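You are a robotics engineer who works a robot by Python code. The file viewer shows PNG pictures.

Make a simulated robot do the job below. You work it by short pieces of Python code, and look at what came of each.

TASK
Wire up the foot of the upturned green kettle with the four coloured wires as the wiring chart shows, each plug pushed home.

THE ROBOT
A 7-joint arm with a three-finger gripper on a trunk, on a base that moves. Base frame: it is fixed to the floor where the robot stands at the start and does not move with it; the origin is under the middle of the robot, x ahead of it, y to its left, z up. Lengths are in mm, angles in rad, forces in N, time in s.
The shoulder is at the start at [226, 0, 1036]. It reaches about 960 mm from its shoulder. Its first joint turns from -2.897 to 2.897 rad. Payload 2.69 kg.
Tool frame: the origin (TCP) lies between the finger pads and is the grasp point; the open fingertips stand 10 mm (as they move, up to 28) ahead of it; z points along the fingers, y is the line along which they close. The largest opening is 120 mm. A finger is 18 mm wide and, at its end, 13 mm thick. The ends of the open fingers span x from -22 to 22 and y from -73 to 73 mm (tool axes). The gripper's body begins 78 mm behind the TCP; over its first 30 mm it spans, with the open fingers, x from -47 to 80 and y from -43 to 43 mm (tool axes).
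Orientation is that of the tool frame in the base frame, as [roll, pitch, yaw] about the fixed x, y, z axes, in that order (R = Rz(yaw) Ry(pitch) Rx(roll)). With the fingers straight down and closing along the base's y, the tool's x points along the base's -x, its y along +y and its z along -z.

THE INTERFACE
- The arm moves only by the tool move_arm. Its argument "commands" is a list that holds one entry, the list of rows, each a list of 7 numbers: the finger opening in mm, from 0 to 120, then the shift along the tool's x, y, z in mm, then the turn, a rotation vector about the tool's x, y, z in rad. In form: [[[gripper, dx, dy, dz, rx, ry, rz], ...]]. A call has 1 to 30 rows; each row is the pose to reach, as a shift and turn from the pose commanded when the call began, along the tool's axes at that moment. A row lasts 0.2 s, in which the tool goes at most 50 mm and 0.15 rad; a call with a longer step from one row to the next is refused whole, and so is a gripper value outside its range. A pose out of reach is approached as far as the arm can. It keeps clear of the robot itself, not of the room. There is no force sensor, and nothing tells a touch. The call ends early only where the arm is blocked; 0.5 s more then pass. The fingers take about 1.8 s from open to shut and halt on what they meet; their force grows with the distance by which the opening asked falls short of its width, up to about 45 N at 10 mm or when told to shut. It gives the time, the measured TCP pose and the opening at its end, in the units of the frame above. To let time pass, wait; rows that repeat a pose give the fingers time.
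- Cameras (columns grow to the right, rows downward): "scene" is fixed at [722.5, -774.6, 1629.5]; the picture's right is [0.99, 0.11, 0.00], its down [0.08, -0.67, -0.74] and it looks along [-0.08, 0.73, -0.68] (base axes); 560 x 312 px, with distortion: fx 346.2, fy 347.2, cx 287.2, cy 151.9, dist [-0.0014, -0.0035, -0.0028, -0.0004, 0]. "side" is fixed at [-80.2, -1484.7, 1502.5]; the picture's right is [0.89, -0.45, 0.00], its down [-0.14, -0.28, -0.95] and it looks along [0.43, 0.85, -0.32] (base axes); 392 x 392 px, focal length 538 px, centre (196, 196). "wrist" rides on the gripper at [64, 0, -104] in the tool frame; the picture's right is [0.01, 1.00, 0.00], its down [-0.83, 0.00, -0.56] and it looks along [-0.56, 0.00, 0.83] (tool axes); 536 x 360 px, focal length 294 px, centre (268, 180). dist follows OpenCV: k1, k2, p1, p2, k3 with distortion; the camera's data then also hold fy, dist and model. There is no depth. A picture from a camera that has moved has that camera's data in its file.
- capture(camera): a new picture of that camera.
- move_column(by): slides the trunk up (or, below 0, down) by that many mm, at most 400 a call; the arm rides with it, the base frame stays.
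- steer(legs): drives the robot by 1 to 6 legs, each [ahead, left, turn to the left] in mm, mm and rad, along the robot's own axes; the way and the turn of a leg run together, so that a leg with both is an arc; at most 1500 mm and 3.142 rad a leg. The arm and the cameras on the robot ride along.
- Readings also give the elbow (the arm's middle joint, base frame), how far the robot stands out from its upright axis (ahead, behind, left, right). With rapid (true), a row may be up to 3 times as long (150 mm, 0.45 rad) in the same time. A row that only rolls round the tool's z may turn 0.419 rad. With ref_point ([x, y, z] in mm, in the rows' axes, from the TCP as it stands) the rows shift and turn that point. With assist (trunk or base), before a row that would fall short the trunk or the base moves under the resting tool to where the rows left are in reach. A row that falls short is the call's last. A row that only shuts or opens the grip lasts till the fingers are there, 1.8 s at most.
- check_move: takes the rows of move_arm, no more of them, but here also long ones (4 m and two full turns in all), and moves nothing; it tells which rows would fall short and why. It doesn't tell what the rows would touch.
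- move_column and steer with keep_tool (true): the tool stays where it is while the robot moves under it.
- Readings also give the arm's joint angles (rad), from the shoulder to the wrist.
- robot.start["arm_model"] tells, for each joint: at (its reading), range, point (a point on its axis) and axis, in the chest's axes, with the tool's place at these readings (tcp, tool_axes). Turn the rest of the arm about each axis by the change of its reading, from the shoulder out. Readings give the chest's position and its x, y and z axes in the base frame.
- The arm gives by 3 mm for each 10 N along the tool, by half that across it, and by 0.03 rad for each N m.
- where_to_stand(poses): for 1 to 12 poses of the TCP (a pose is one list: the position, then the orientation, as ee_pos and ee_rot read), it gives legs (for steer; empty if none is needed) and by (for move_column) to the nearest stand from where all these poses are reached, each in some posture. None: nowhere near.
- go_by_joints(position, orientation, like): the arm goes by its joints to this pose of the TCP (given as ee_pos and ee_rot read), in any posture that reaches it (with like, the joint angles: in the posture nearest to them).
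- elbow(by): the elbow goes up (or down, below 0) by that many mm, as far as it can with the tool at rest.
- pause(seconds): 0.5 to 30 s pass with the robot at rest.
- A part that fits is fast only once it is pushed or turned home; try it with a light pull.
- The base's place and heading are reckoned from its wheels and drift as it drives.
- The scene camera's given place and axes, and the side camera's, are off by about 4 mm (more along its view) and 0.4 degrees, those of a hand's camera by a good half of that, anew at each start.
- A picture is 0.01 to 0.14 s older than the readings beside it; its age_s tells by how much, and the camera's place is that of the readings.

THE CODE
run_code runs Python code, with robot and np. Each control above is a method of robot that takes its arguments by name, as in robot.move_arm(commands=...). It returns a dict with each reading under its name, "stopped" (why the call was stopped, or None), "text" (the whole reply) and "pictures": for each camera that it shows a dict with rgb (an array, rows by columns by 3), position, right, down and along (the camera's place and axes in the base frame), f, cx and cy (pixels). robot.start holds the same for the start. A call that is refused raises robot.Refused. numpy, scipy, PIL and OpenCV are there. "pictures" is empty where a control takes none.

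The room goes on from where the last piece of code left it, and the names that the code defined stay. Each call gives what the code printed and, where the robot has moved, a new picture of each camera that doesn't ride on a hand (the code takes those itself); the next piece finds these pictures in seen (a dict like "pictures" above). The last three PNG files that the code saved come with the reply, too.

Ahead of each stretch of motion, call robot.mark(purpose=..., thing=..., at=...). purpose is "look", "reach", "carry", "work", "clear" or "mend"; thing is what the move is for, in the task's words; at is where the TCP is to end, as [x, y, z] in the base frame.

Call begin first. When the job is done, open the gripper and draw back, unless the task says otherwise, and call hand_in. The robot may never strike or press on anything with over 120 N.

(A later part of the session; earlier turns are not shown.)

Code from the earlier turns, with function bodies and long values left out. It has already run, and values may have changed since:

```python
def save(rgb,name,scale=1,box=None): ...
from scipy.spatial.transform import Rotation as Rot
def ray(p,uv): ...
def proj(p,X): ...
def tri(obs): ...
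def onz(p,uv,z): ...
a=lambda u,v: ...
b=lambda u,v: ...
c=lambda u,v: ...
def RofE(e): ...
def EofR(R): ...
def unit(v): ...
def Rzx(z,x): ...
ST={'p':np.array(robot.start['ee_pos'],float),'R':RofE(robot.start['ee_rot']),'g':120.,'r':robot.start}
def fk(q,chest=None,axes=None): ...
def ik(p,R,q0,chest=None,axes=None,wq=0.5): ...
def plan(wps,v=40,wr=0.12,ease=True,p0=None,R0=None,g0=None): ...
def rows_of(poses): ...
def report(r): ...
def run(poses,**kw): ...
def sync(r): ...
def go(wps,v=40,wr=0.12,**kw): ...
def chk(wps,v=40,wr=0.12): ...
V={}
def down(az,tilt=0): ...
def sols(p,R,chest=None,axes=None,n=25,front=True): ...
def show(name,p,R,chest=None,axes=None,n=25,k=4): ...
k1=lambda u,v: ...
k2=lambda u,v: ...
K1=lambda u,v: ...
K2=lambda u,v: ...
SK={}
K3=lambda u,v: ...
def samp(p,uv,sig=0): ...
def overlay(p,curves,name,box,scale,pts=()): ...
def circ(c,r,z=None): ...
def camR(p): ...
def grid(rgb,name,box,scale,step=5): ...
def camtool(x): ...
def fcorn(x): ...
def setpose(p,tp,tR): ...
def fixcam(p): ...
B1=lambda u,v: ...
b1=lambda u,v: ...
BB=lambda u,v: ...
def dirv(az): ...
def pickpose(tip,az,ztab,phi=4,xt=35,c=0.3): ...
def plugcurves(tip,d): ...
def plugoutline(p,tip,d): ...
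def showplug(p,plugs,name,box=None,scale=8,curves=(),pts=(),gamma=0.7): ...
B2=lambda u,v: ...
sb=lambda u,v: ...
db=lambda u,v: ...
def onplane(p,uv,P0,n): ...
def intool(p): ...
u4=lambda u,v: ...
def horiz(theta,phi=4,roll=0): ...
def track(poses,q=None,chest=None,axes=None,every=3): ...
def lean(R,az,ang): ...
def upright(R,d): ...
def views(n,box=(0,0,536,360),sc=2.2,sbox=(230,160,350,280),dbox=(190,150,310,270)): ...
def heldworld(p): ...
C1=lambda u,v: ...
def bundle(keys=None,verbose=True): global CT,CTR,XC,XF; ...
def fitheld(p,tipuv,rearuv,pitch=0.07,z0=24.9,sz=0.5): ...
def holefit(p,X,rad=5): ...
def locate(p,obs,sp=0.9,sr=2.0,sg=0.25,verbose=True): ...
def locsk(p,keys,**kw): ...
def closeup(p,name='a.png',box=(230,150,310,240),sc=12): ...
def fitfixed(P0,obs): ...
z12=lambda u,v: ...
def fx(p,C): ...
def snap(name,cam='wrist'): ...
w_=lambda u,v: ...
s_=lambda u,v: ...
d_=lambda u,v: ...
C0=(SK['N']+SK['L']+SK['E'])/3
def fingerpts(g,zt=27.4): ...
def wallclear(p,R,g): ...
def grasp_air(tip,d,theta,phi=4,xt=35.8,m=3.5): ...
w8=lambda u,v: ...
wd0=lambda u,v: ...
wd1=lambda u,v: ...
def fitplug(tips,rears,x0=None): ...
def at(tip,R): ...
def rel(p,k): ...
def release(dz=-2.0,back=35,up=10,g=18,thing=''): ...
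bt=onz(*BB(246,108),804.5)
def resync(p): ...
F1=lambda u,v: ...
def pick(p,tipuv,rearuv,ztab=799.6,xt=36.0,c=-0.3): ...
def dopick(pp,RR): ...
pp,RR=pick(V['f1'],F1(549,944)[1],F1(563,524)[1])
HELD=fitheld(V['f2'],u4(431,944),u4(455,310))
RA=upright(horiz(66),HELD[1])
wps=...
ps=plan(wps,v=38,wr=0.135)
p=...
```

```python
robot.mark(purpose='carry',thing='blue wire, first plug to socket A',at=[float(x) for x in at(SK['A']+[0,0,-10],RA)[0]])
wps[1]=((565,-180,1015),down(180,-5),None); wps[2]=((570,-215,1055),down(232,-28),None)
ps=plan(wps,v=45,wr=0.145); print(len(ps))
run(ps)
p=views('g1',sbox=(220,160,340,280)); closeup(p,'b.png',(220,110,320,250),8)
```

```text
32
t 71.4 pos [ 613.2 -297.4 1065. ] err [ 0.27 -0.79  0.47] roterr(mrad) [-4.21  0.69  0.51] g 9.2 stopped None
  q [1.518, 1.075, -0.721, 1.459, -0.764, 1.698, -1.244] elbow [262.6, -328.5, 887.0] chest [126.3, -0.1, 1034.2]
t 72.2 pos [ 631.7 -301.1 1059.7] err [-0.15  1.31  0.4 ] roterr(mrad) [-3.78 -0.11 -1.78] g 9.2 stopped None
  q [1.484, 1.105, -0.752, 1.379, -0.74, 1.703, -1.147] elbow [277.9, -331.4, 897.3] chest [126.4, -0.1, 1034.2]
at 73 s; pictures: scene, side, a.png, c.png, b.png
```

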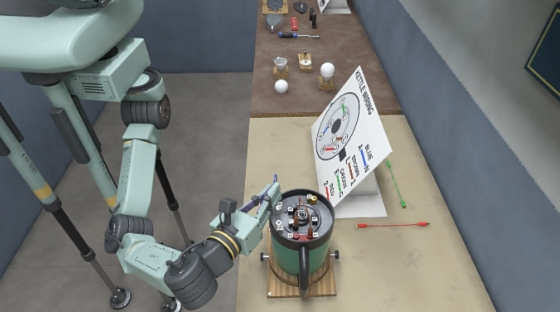

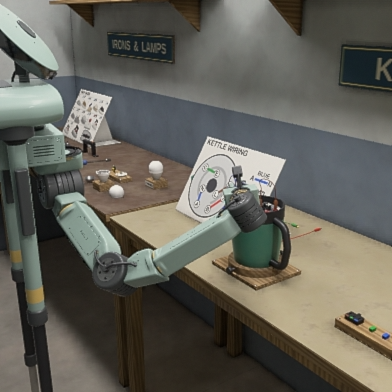

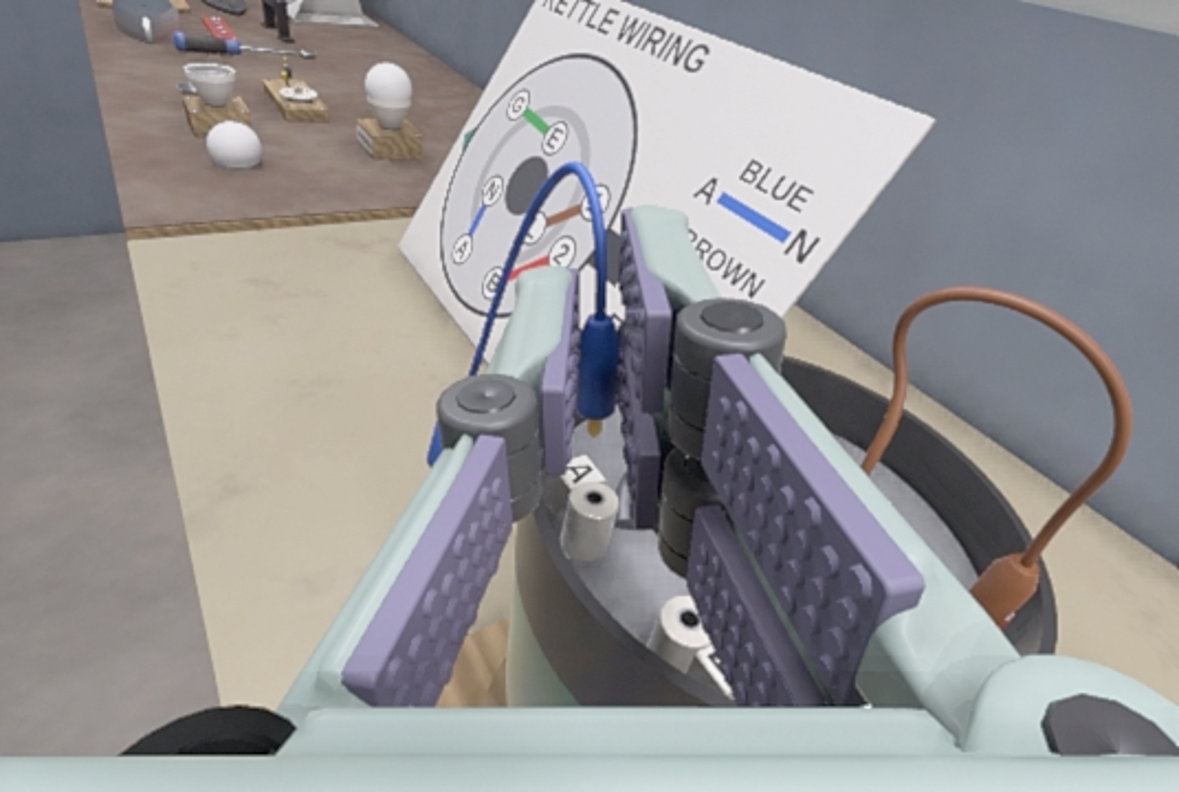

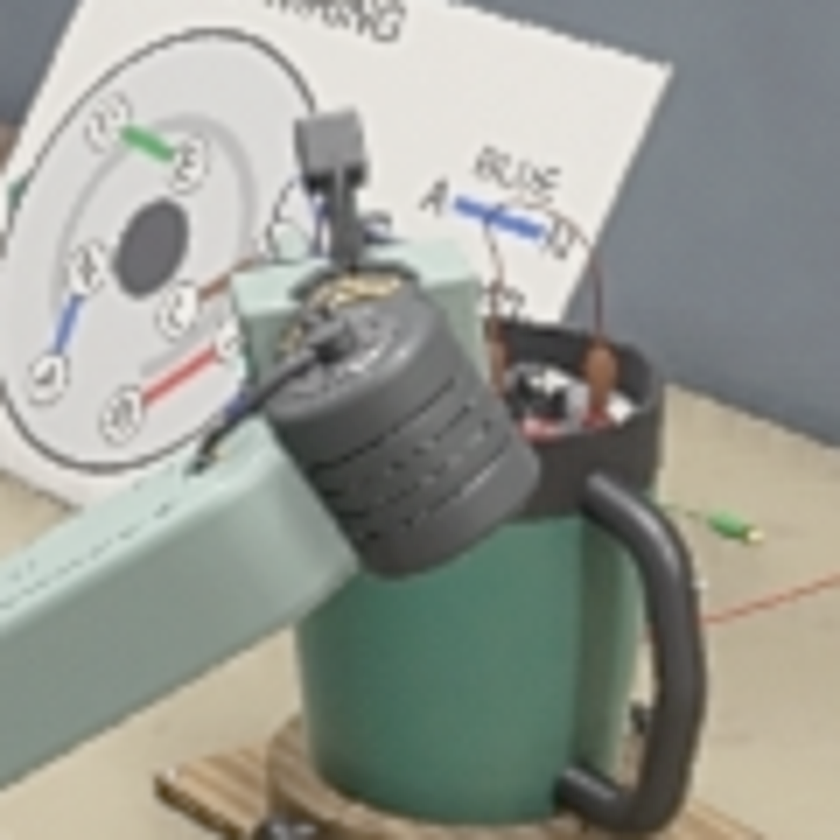

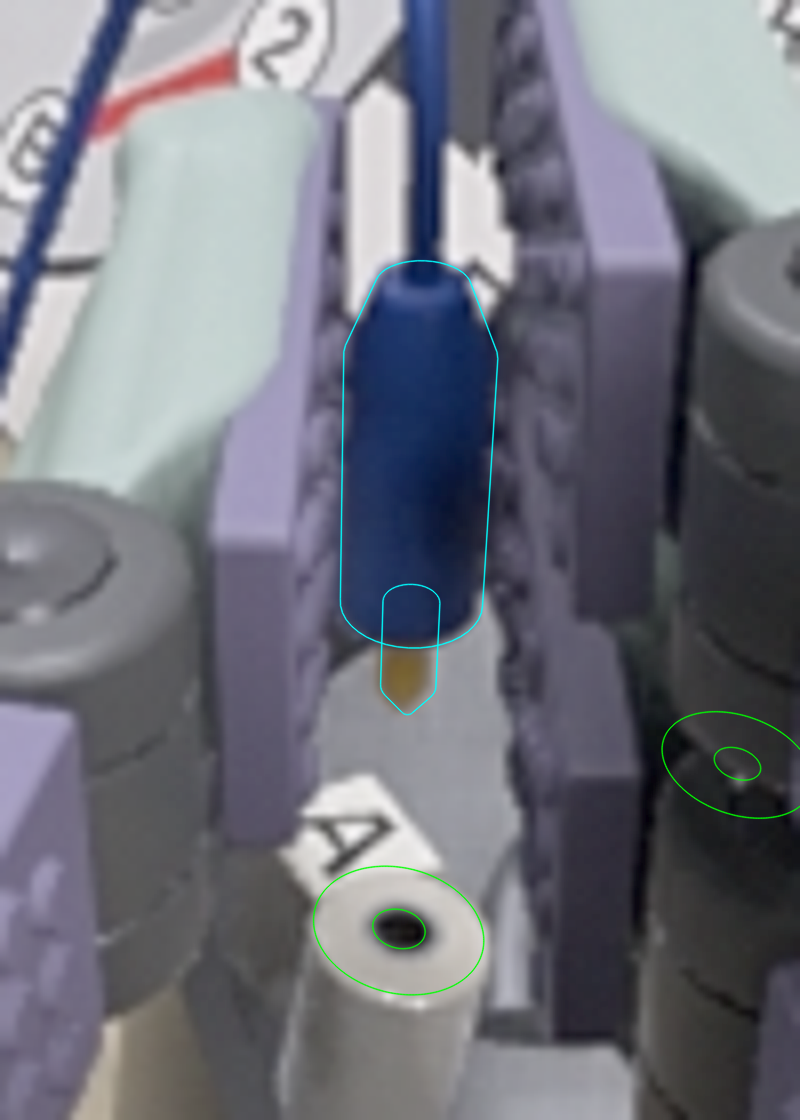

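```python
u8=lambda u,v:np.array([220+u/8,110+v/8])
p=V['g1']; HELD=fitheld(p,u8(402,713),u8(424,286),z0=25.1); locsk(p,'AB'); e=rel(p,'A'); resync(p)
RA=upright(horiz(66),HELD[1])
go([at(SK['A']+[0,0,10],RA),at(SK['A']+[0,0,2.5],RA)],v=6,wr=0.05)
p=snap('g2'); locsk(p,'AB'); e=rel(p,'A'); closeup(p); grid(p['rgb'],'b.png',(120,40,440,320),3.5)
```

```text
held [-36.64  -0.77  27.    -0.03   0.07] [ 0.   -0.11 -0.    0.09 -0.11 -0.05]
A [270.51 226.23] 99; B [313.11 281.46] 129; pose shift [-0.24  0.27 -0.04 -0.14  0.04  0.34] resid [-0.07  0.06  0.05 -0.05]

tip-socket [-3.74  1.06 21.98] offset [-0.45  1.21  0.23]
t 75.0 pos [ 638.8 -304.4 1041.3] err [-0.93 -0.09  0.87] roterr(mrad) [ 0.84 -3.93  3.72] g 9.2 stopped None
  q [1.477, 1.101, -0.787, 1.335, -0.738, 1.719, -1.077] elbow [282.8, -328.0, 894.7] chest [126.4, -0.1, 1034.2]
A [272.33 201.9 ] 56; B [320.79 254.89] 13; pose shift [-0.14  1.06 -1.62 -0.64  0.02 -0.02] resid [ 0.14  0.3  -0.14 -0.22]

tip-socket [-0.93  1.13  1.67] offset [-1.01  1.1  -0.87]
at 75 s; pictures: scene, side, a.png, b.png
```

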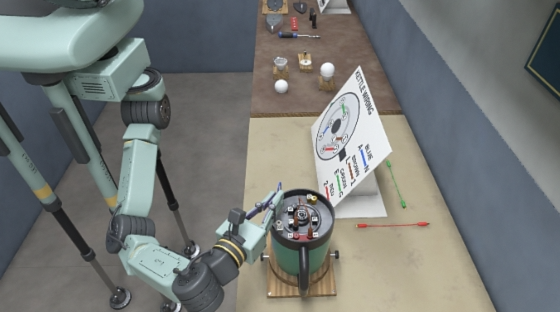

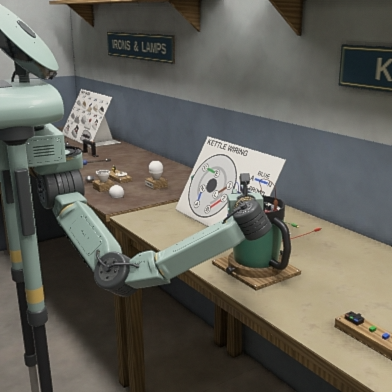

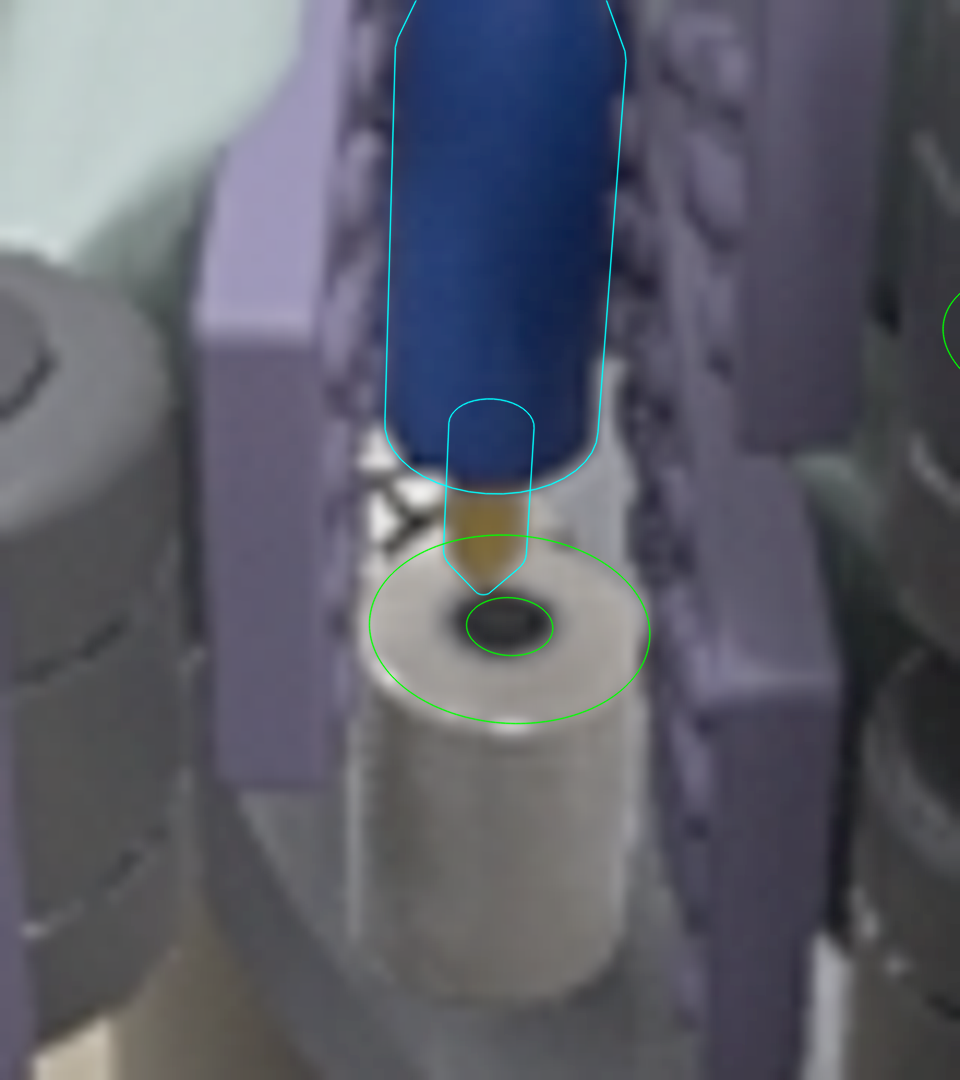

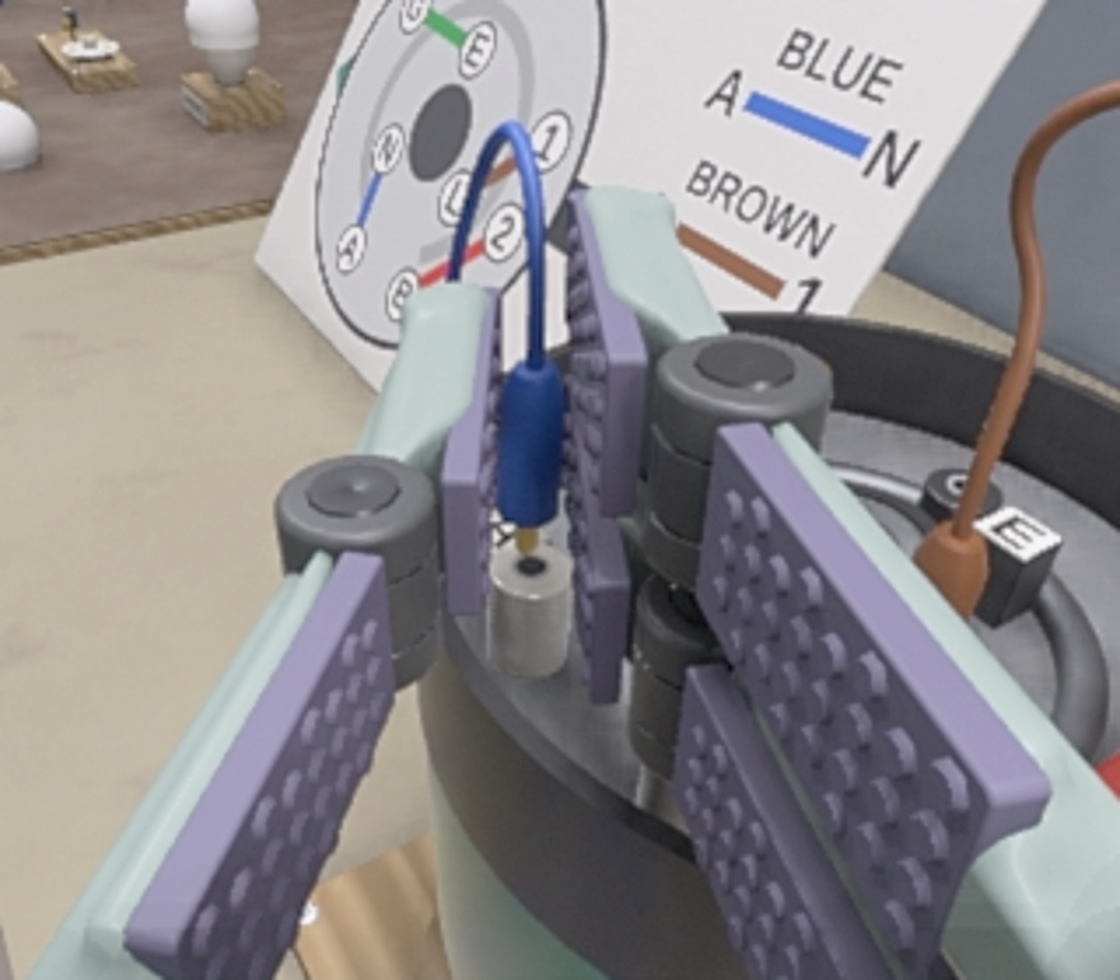

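```python
p=V['g2']; setpose(p,*p['prior']); locate(p,[(SK['A'],(230+505/12,150+622/12)),(SK['E'],(120+957/3.5,40+484/3.5))]); e=rel(p,'A')
s=snap('g2s','scene'); dd_=snap('g2d','side'); p2=snap('g2b')
grid(s['rgb'],'a.png',(250,165,320,235),14); grid(dd_['rgb'],'b.png',(205,165,275,235),14); grid(p2['rgb'],'c.png',(190,60,300,220),6)
```

```text
pose shift [-1.29 -2.13  0.99 -0.2   1.45 -3.42] resid [-0.33 -0.26  0.36  0.33]

tip-socket [-2.06 -2.08  4.27] offset [-2.17 -2.09  1.73]
at 76 s; pictures: a.png, b.png, c.png
```

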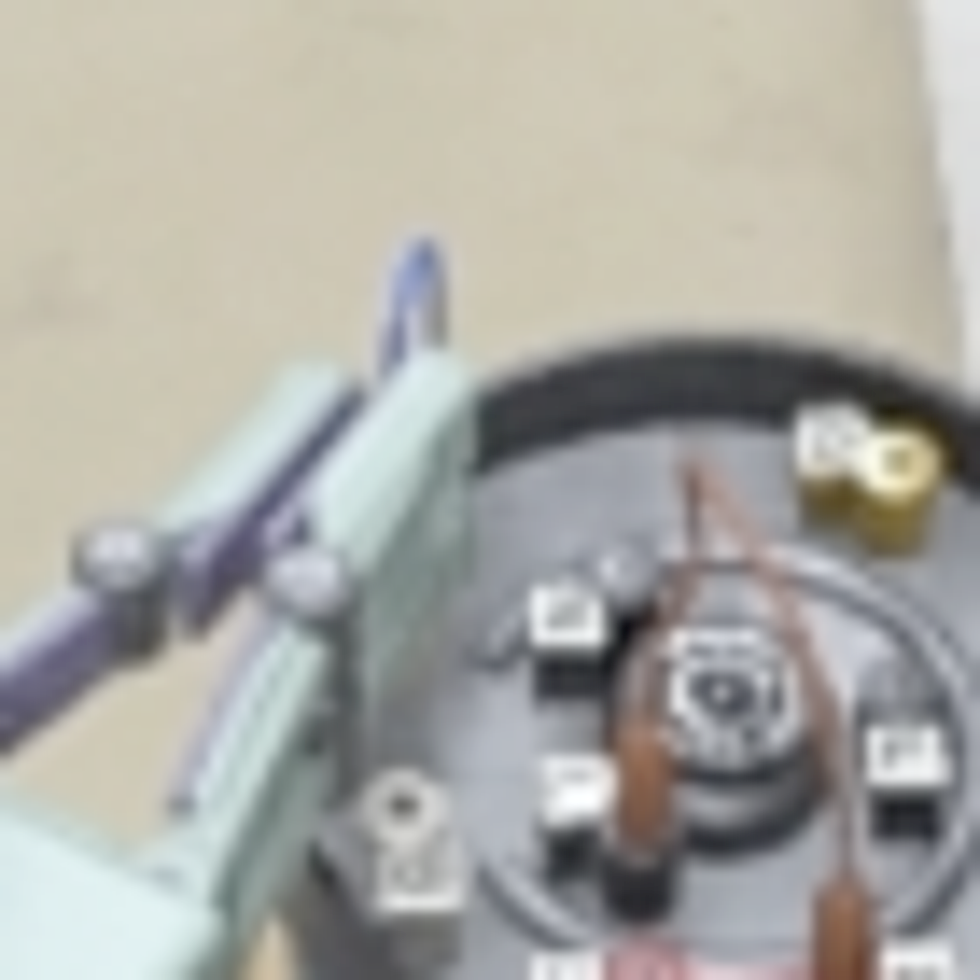

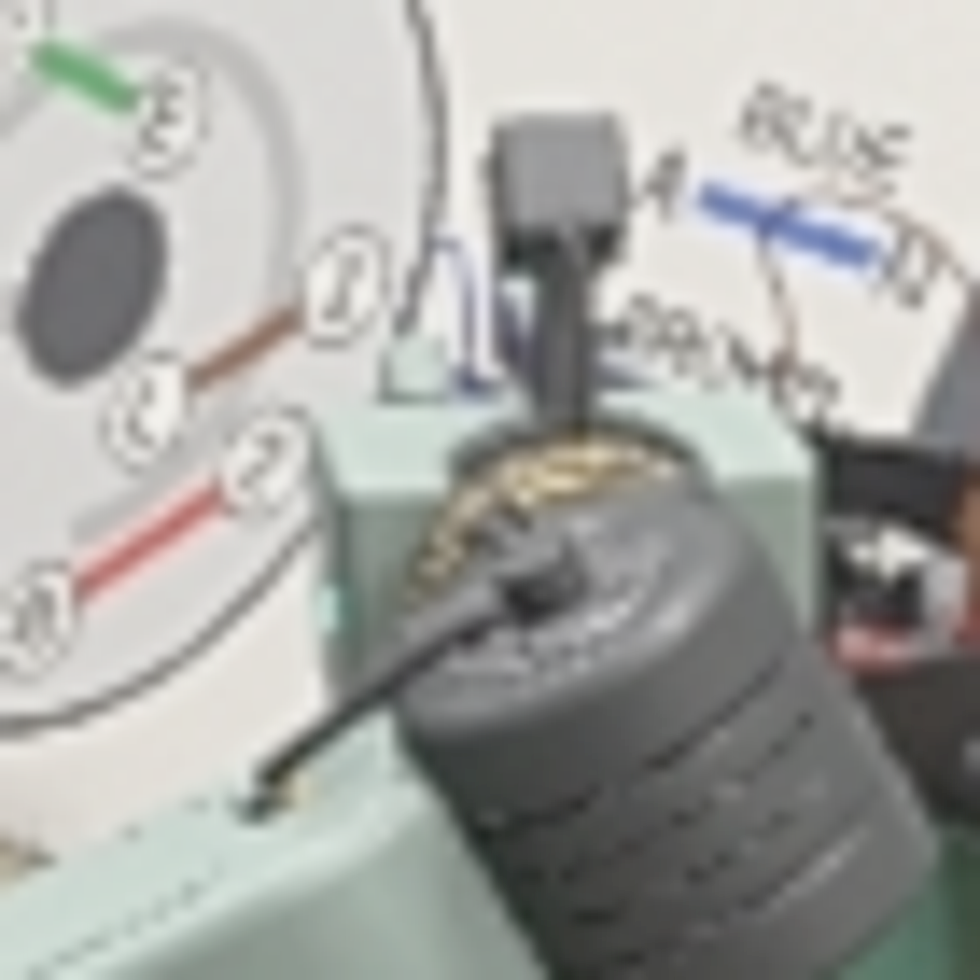

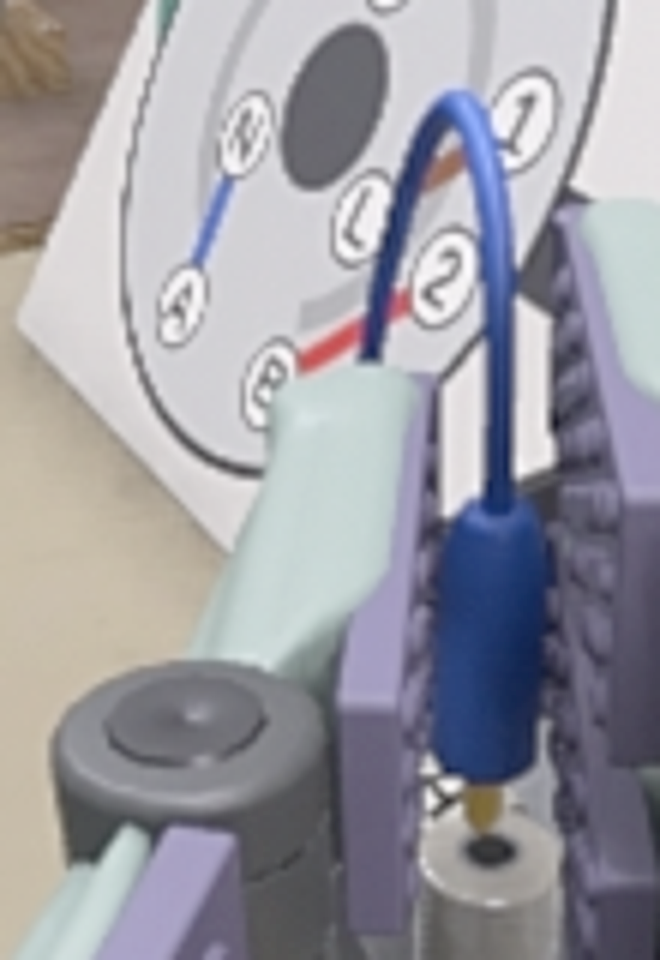

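```python
print(tri([(V['g1'],(441/2.2,425/2.2)),(V['g1d'],(190+245/7,150+392/7))]), heldworld(V['g1'])[0]-34.3*heldworld(V['g1'])[1])
p=V['g2']; setpose(p,*p['prior']); locate(p,[(SK['A'],(230+505/12,150+622/12))]); e=rel(p,'A')
showplug(p,[(SK['L']+[0,0,-10],[0,0,-1])],'a.png',(360,150,440,230),12,curves=[circ(SK['E'],2.0),circ(SK['E'],6.5),circ(C0,75,1002.9),circ(C0,71,1002.9)])
for t in (78,82):
    R=upright(horiz(t),HELD[1]); w2=[at(SK['A']+[0,0,2],R),at(SK['A']+[0,0,-14],R),(at(SK['A'],R)[0]-R[:,2]*25,R,None)]
    chk(w2); track(plan(w2),every=9)
```

```text
(array([ 622.1 , -243.87,  994.37]), [5.8, 5.8]) [ 642.26 -279.31 1055.51]
pose shift [-0.55 -0.32 -0.59 -0.13  0.15  0.04] resid [-0.02  0.03]

tip-socket [-1.35 -0.23  2.7 ] offset [-1.42 -0.28  0.15]
every row is in reach
0 [1.46, 1.12, -0.79, 1.3, -0.72, 1.75, -1.09] err 0.0 elb [ 290. -330.  900.]
4 [1.33, 1.24, -0.78, 0.98, -0.66, 2.0, -1.2] err 0.0 elb [ 332. -333.  941.]
every row is in reach
0 [1.46, 1.12, -0.79, 1.3, -0.73, 1.75, -1.09] err 0.0 elb [ 289. -330.  899.]
5 [1.37, 1.41, -1.13, 0.88, -0.39, 2.01, -1.39] err 0.0 elb [ 329. -344.  990.]
at 76 s; pictures: scene, side, a.png
```

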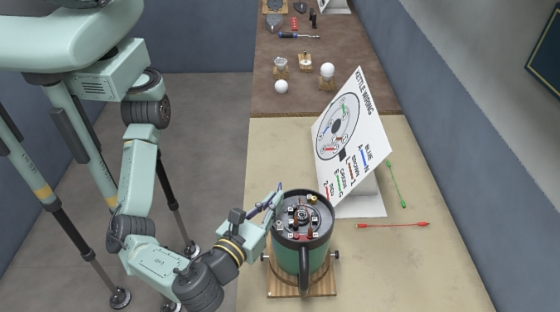

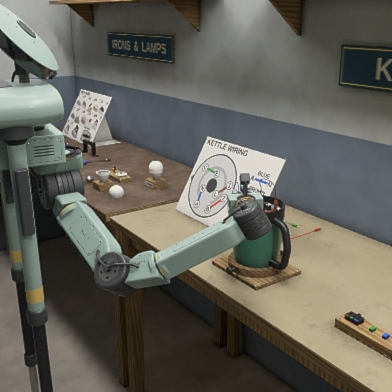

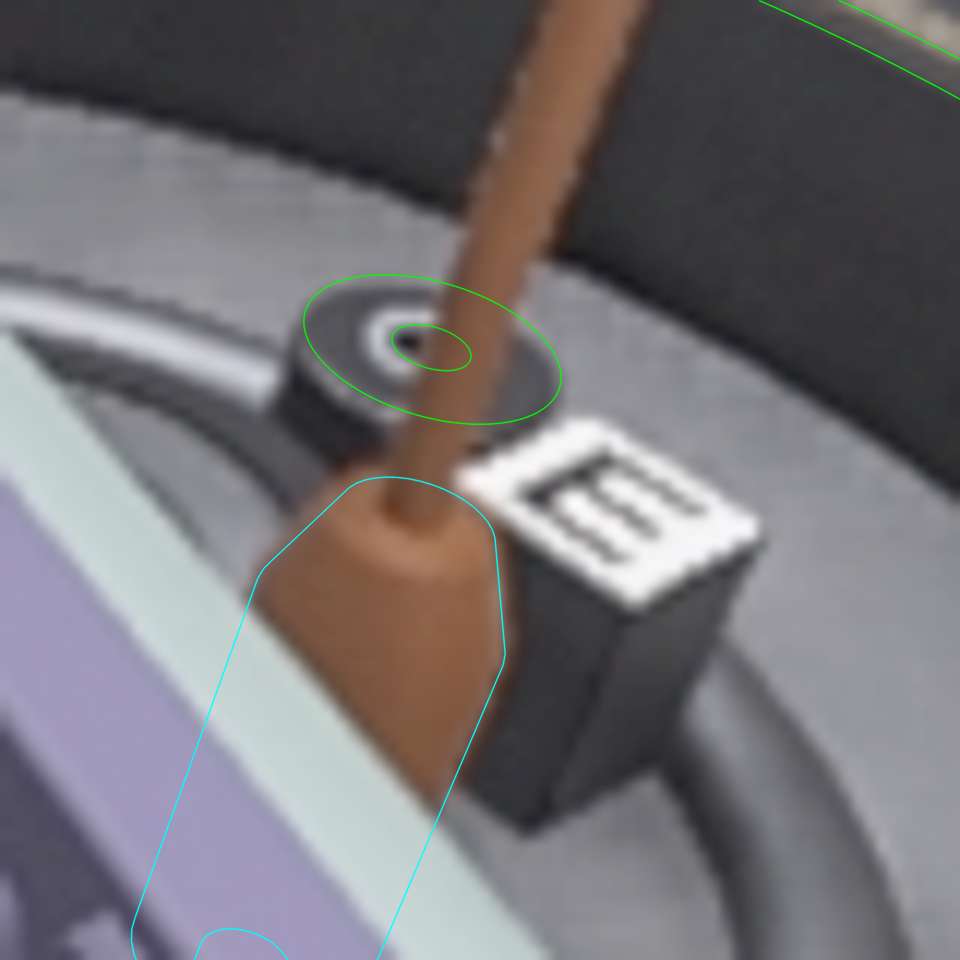

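```python
resync(p); RA=upright(horiz(80),HELD[1])
go([at(SK['A']+[0,0,2.2],RA)],v=6,wr=0.06)
p=snap('g3'); locsk(p,'A'); e=rel(p,'A'); closeup(p); showplug(p,[(SK['L']+[0,0,-9.7],[0,0,-1])],'b.png',(120,40,460,320),3.5,curves=[circ(SK[k],6.5) for k in SK])
grid(snap('g3s','scene')['rgb'],'c.png',(250,165,320,235),10)
```

```text
t 77.4 pos [ 644.7 -308.2 1040.3] err [-0.69 -2.05  0.17] roterr(mrad) [ 1.72  0.15 -6.76] g 9.2 stopped None
  q [1.325, 1.215, -0.785, 1.056, -0.654, 1.965, -1.176] elbow [333.1, -329.9, 931.7] chest [126.4, -0.1, 1034.2]
A [268.41 201.62] 65; pose shift [ 0.76 -0.09  0.09 -0.01 -0.16 -0.1 ] resid [ 0.03 -0.  ]

tip-socket [ 0.75 -0.99  2.66] offset [ 0.6  -1.04  0.41]
at 77 s; pictures: scene, side, a.png, b.png, c.png
```

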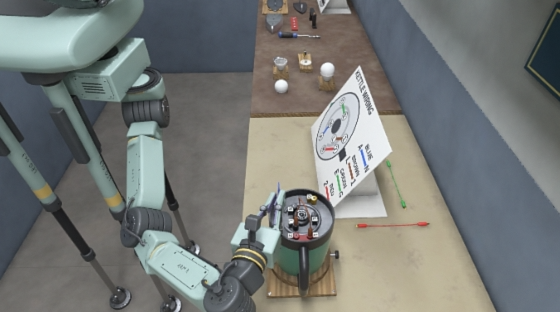

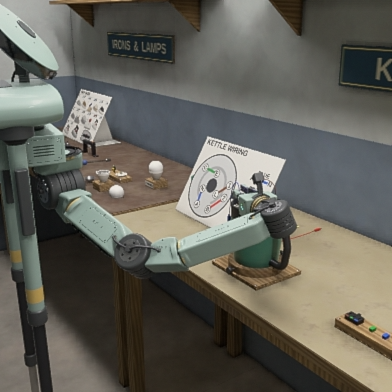

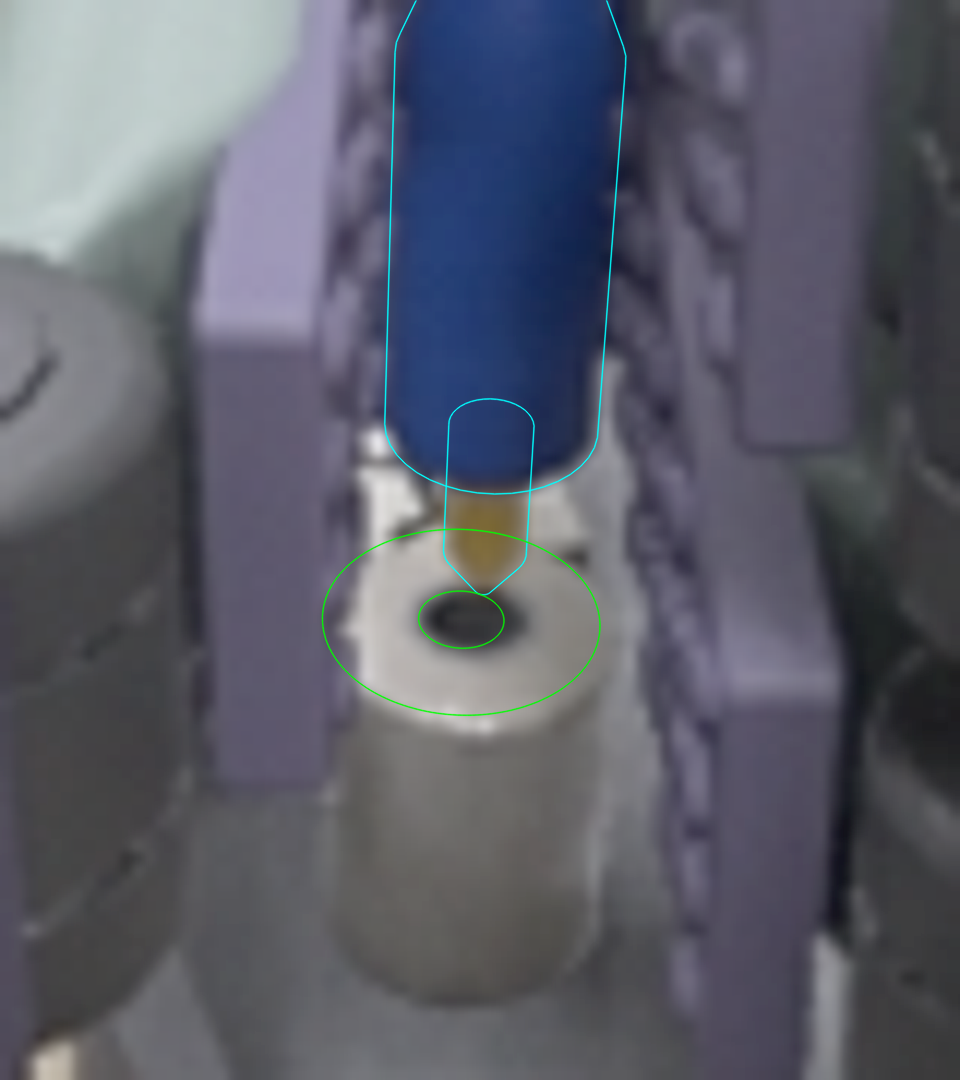

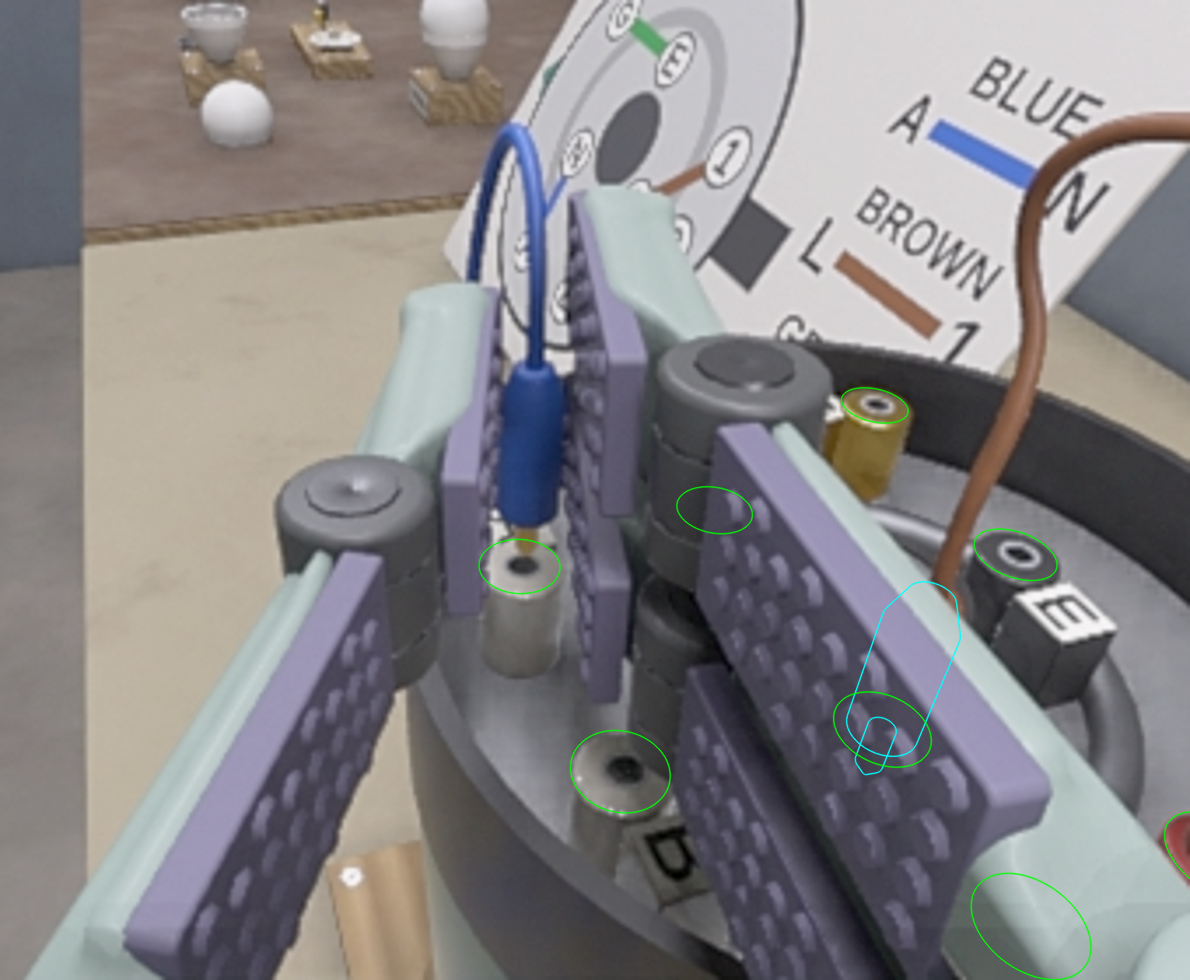

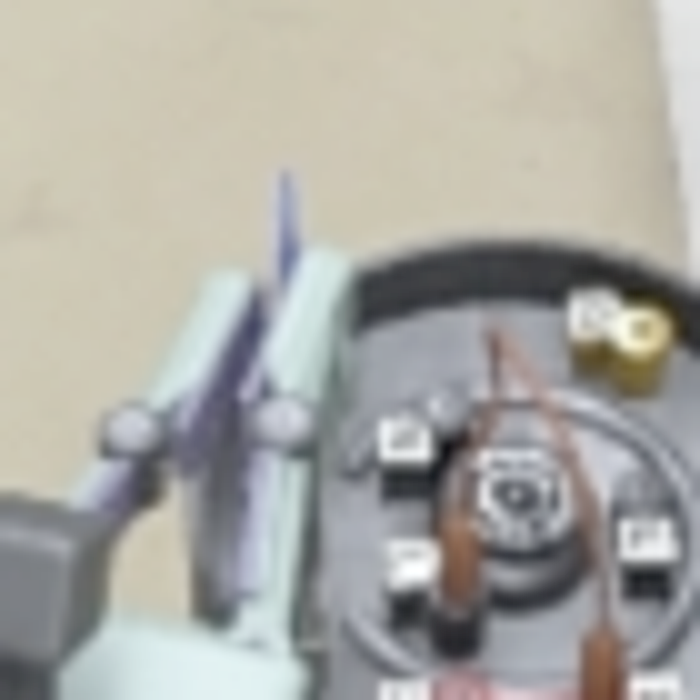

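```python
u12=lambda u,v:np.array([230+u/12,150+v/12])
def locmix(p,keys,extra=()):
    setpose(p,*p['prior']); obs=list(extra)
    for k in keys:
        h,s_=holefit(p,SK[k]); print(k,h,round(s_),end='; ')
        if s_>30: obs.append((SK[k],h))
    locate(p,obs)
p=V['g3']; locmix(p,'EG',[(SK['A'],u12(470,621))]); e=rel(p,'A')
robot.mark(purpose='work',thing='blue plug into socket A',at=[float(x) for x in ST['p']-e+[0,0,-10]])
c=ST['p']-e*[0.85,0.85,1]
go([(c+[0,0,0.5],None,None),(c+[0,0,-6],None,None)],v=2.0)
p=snap('g4'); locmix(p,'EG'); e=rel(p,'A'); closeup(p,box=(230,120,310,220),sc=9)
```

```text
E [411.26 198.39] 113; G [370.69 155.62] 78; pose shift [ 0.44  0.38 -0.19 -0.08  0.11 -0.1 ] resid [ 0.03 -0.02 -0.06 -0.04  0.05  0.06]

tip-socket [ 0.41 -0.52  2.38] offset [ 0.28 -0.57  0.14]
t 78.9 pos [ 645.3 -306.3 1034. ] err [ 0.26 -0.6   2.25] roterr(mrad) [ 3.35 -1.97  1.33] g 9.6 stopped None
  q [1.321, 1.204, -0.787, 1.051, -0.66, 1.974, -1.189] elbow [335.1, -331.2, 930.8] chest [126.2, -0.1, 1034.3]
E [415.72 191.01] 97; G [373.7 148.6] 71; pose shift [ 0.49  0.28 -0.15 -0.02 -0.02 -0.51] resid [-0.11 -0.06  0.16  0.06]

tip-socket [ 0.4  -0.26 -4.13] offset [ 0.67 -0.84  1.96]
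at 79 s; pictures: scene, side, a.png
```

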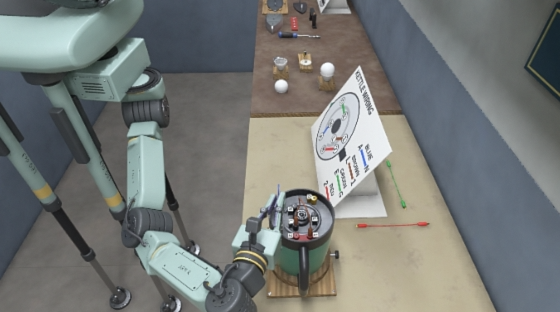

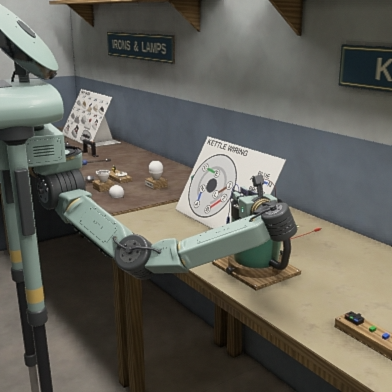

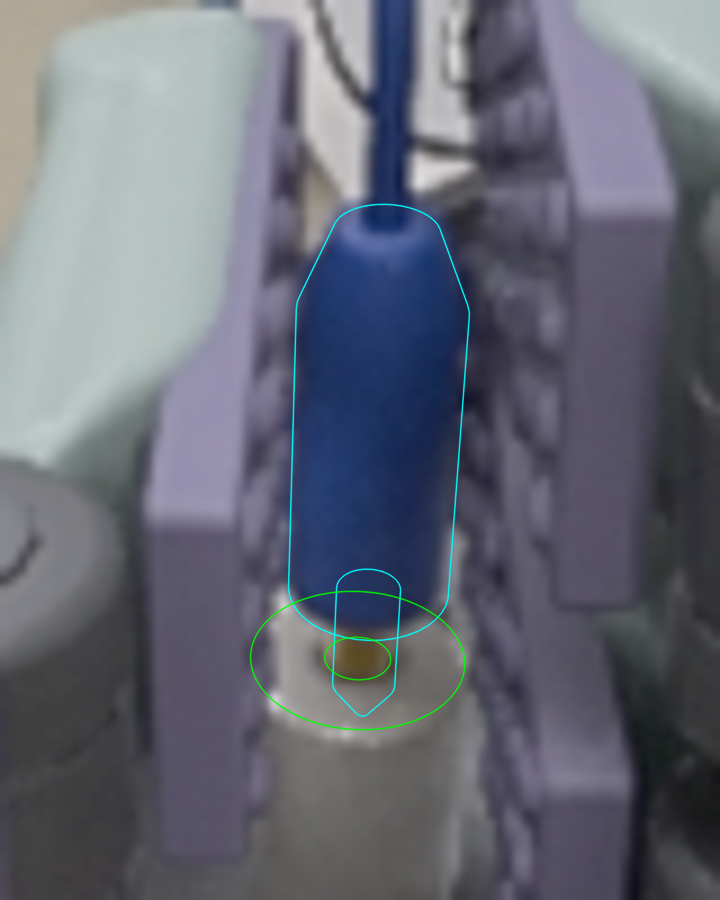

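```python
z0=ST['p']-ST['R'][:,1]*0.4
go([(z0+[0,0,-2],None,None),(z0+[0,0,-9.5],None,None)],v=2.0)
p=snap('g5'); locmix(p,'EG'); e=rel(p,'A'); closeup(p,'a.png',box=(230,120,310,220),sc=8)
offz=(p['tp']-ST['p'])[2]
if e[2]<-9.2:
    go([(ST['p']+[0,0,offz+1.8],None,None)],v=2.6)
    p=snap('g6'); locmix(p,'EG'); e=rel(p,'A'); closeup(p,'b.png',box=(230,120,310,220),sc=8)
```

```text
t 80.5 pos [ 644.8 -305.9 1027.7] err [ 0.15 -0.27  5.47] roterr(mrad) [ 7.73 -8.42 -1.39] g 9.2 stopped None
  q [1.325, 1.19, -0.789, 1.056, -0.665, 1.974, -1.201] elbow [334.4, -327.3, 926.7] chest [126.0, -0.0, 1034.4]
E [420.3  182.98] 100; G [376.49 141.41] 77; pose shift [ 0.59 -0.17 -0.57 -0.13  0.16 -0.7 ] resid [-0.1  -0.03  0.15  0.06]

tip-socket [  0.2    0.32 -10.65] offset [ 0.6  -0.48  4.82]
t 81.6 pos [ 645.2 -305.5 1027.8] err [ 0.55  0.13 -1.06] roterr(mrad) [5.45 1.7  2.22] g 9.2 stopped None
  q [1.323, 1.196, -0.791, 1.056, -0.668, 1.976, -1.194] elbow [335.3, -326.6, 925.6] chest [126.5, -0.1, 1034.0]
E [420.92 182.44] 111; G [377.3  140.65] 76; pose shift [ 0.41 -0.56 -0.4  -0.22  0.11 -0.31] resid [ 0.01 -0.    0.01  0.03]

tip-socket [  0.13   0.43 -10.6 ] offset [ 0.94 -0.23 -1.61]
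at 82 s; pictures: scene, side, a.png, b.png
```

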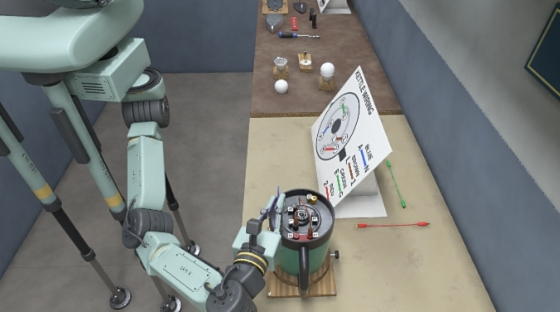

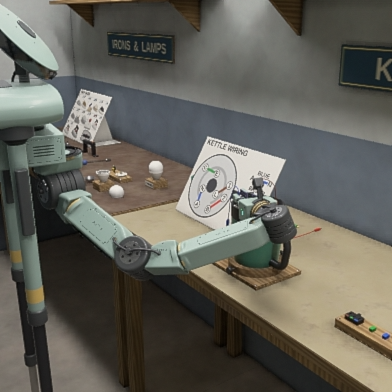

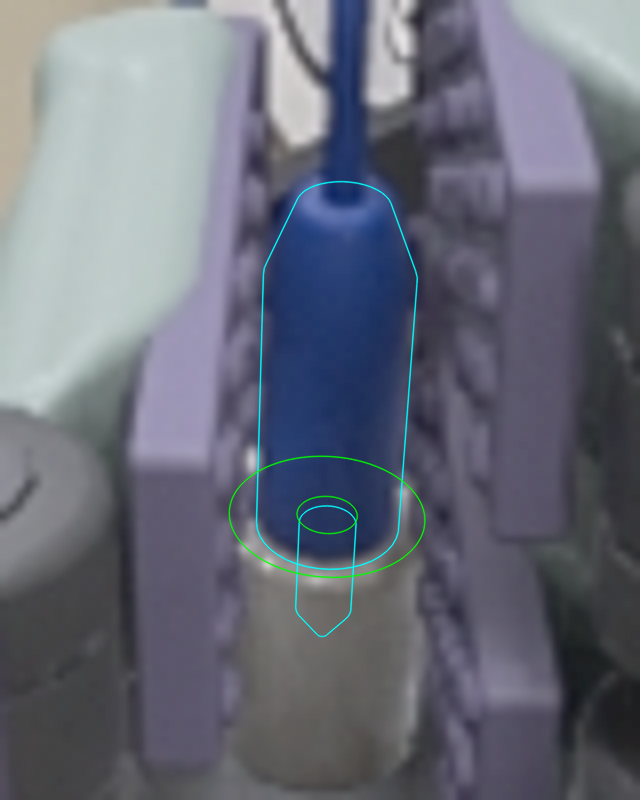

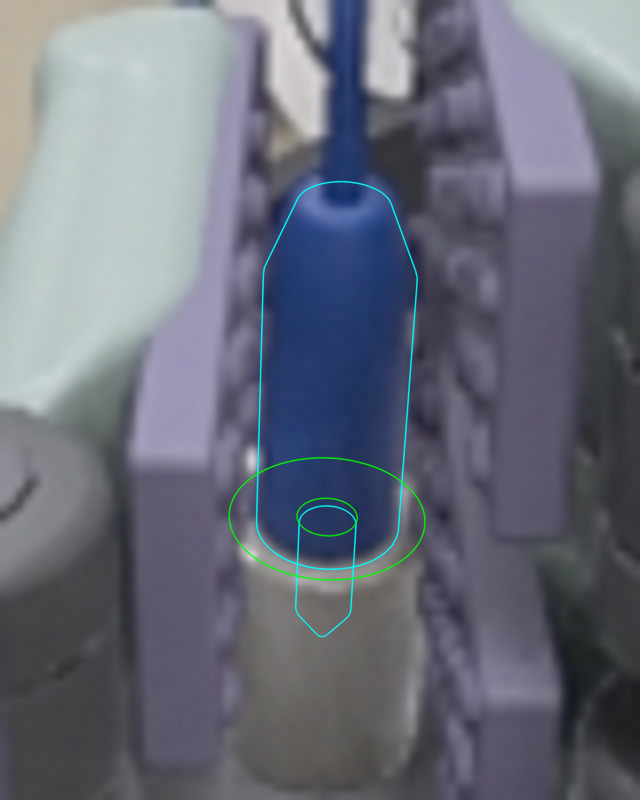

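```python
def release(dz=-2.0,thing='',then=(),v=25,back=16,g=16):
    pn=ST['p']+[0,0,dz]; z=ST['R'][:,2]
    wps=[(pn-z*back+[0,0,3],None,g)]+list(then)
    robot.mark(purpose='clear',thing=thing,at=[float(x) for x in wps[-1][0]])
    ps=[(pn,ST['R'],ST['g']),(pn,ST['R'],g)]+plan(wps,v=v,p0=pn,g0=g)
    return ps
ps=release(-1.8,'blue plug in socket A',[((618,-330,1040),horiz(70,10),20),((575,-275,1040),horiz(42,38),22)],v=20)
print(robot.check_move(commands=[rows_of(ps)])['text'])
run(ps)
p=views('h1',sbox=(240,150,340,250),dbox=(195,160,295,260))
```

```text
every row is in reach
t 84.9 pos [ 576.3 -276.9 1040.7] err [ 1.3 -1.9  0.7] roterr(mrad) [-2.66  2.41 -3.5 ] g 21.1 stopped None
  q [1.815, 1.272, -0.895, 1.895, -1.089, 1.567, -0.569] elbow [169.1, -345.4, 950.0] chest [126.4, -0.1, 1034.6]
at 85 s; pictures: scene, side, a.png, b.png, c.png
```

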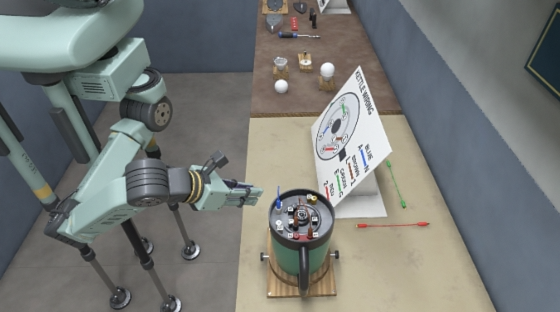

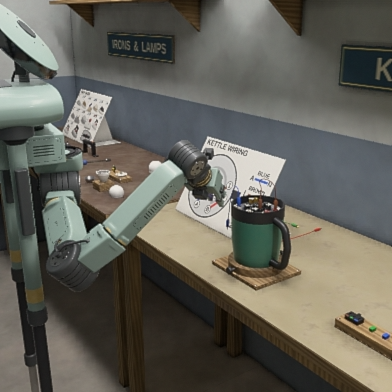

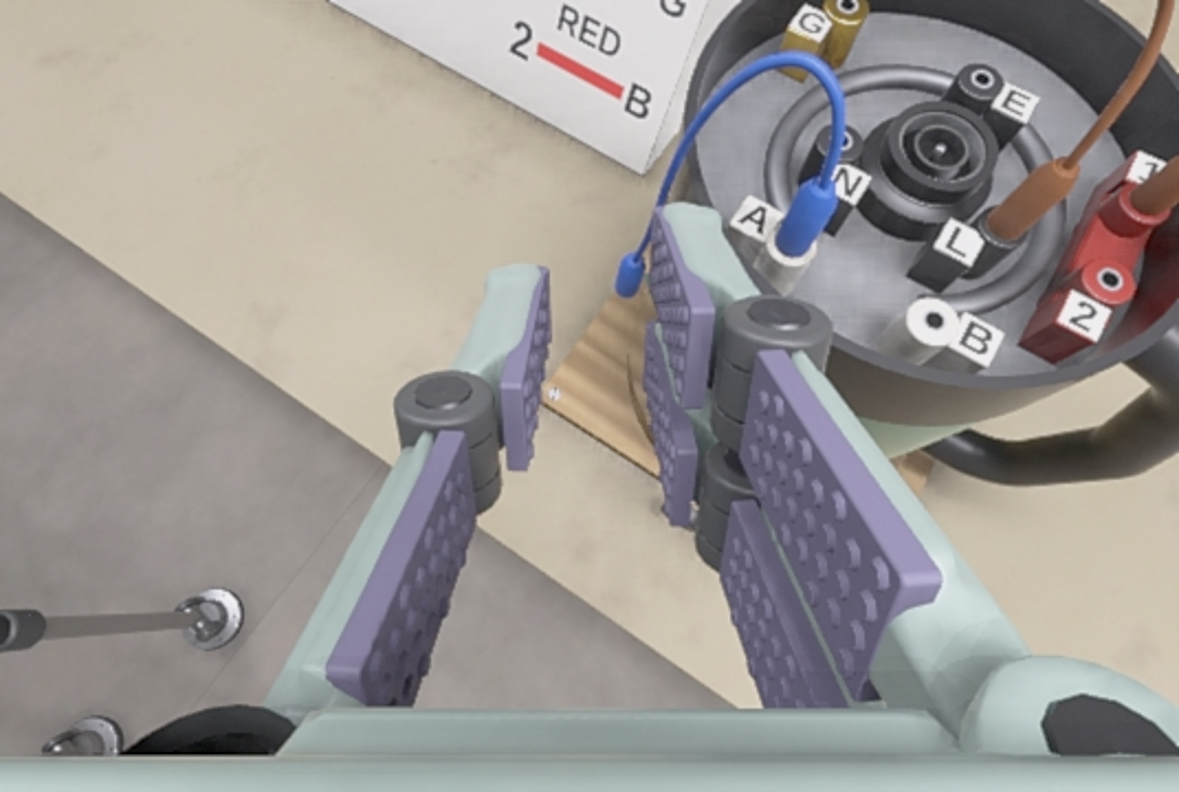

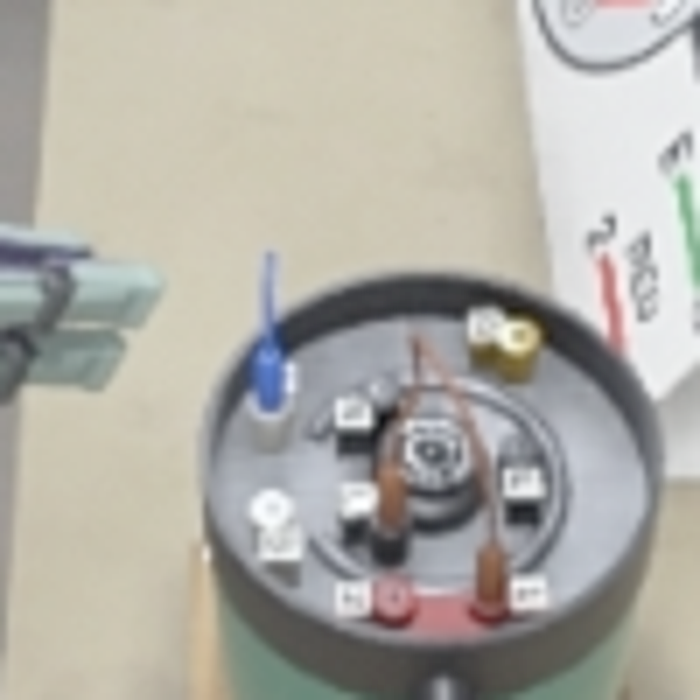

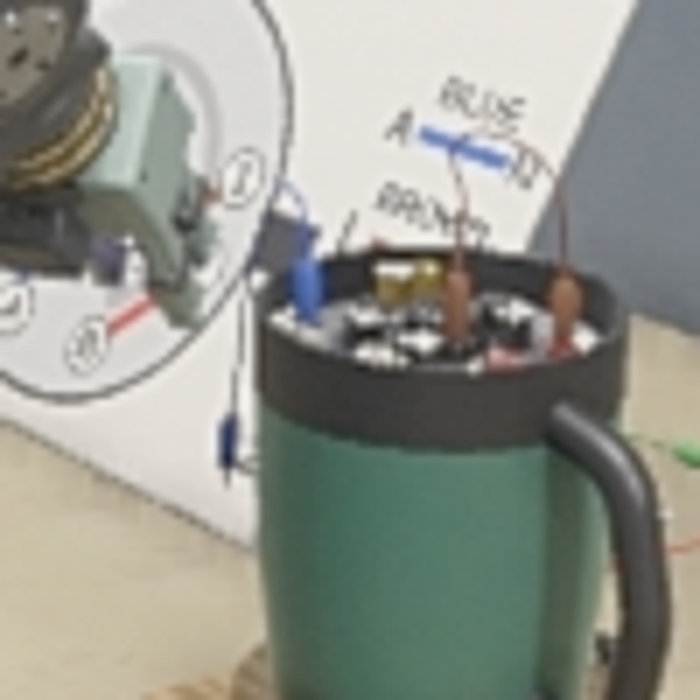

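```python
p=V['h1']; locmix(p,'BEG2')
grid(p['rgb'],'a.png',(265,95,315,155),16); grid(V['h1d']['rgb'],'b.png',(215,205,245,240),24)
wh=lambda u,v:(V['h1'],(u/2.2,v/2.2)); dh=lambda u,v:(V['h1d'],(195+u/7,160+v/7))
rear,e=tri([wh(634,260),dh(231,412)]); print(rear,e)
sh,e=tri([wh(625,287),dh(227,465)]); print(sh,e,unit(sh-rear),np.linalg.norm(sh-rear))
for X in (rear,sh): print(np.linalg.norm((X-C0)[:2]),np.degrees(np.arctan2(*(X-C0)[1::-1])), np.linalg.norm((X-SK['A'])[:2]))
```

```text
B [425.   145.58] 143; E [446.58  35.93] 139; G [385.35   2.22] 111; 2 [504.92 127.13] 143; pose shift [-0.16 -0.09 -0.04  0.27 -0.93 -1.03] resid [-0.15  0.17 -0.01 -0.06  0.18  0.02  0.01 -0.13]
[ 642.72 -236.58  946.64] [0.2, 0.2]
[ 642.88 -233.94  922.31] [0.2, 0.2] [ 0.01  0.11 -0.99] 24.47034358338533
84.85379777624347 136.281332132021 46.18291062922642
86.587921051621 134.94850128722734 48.766153081962685
at 85 s; pictures: a.png, b.png
```

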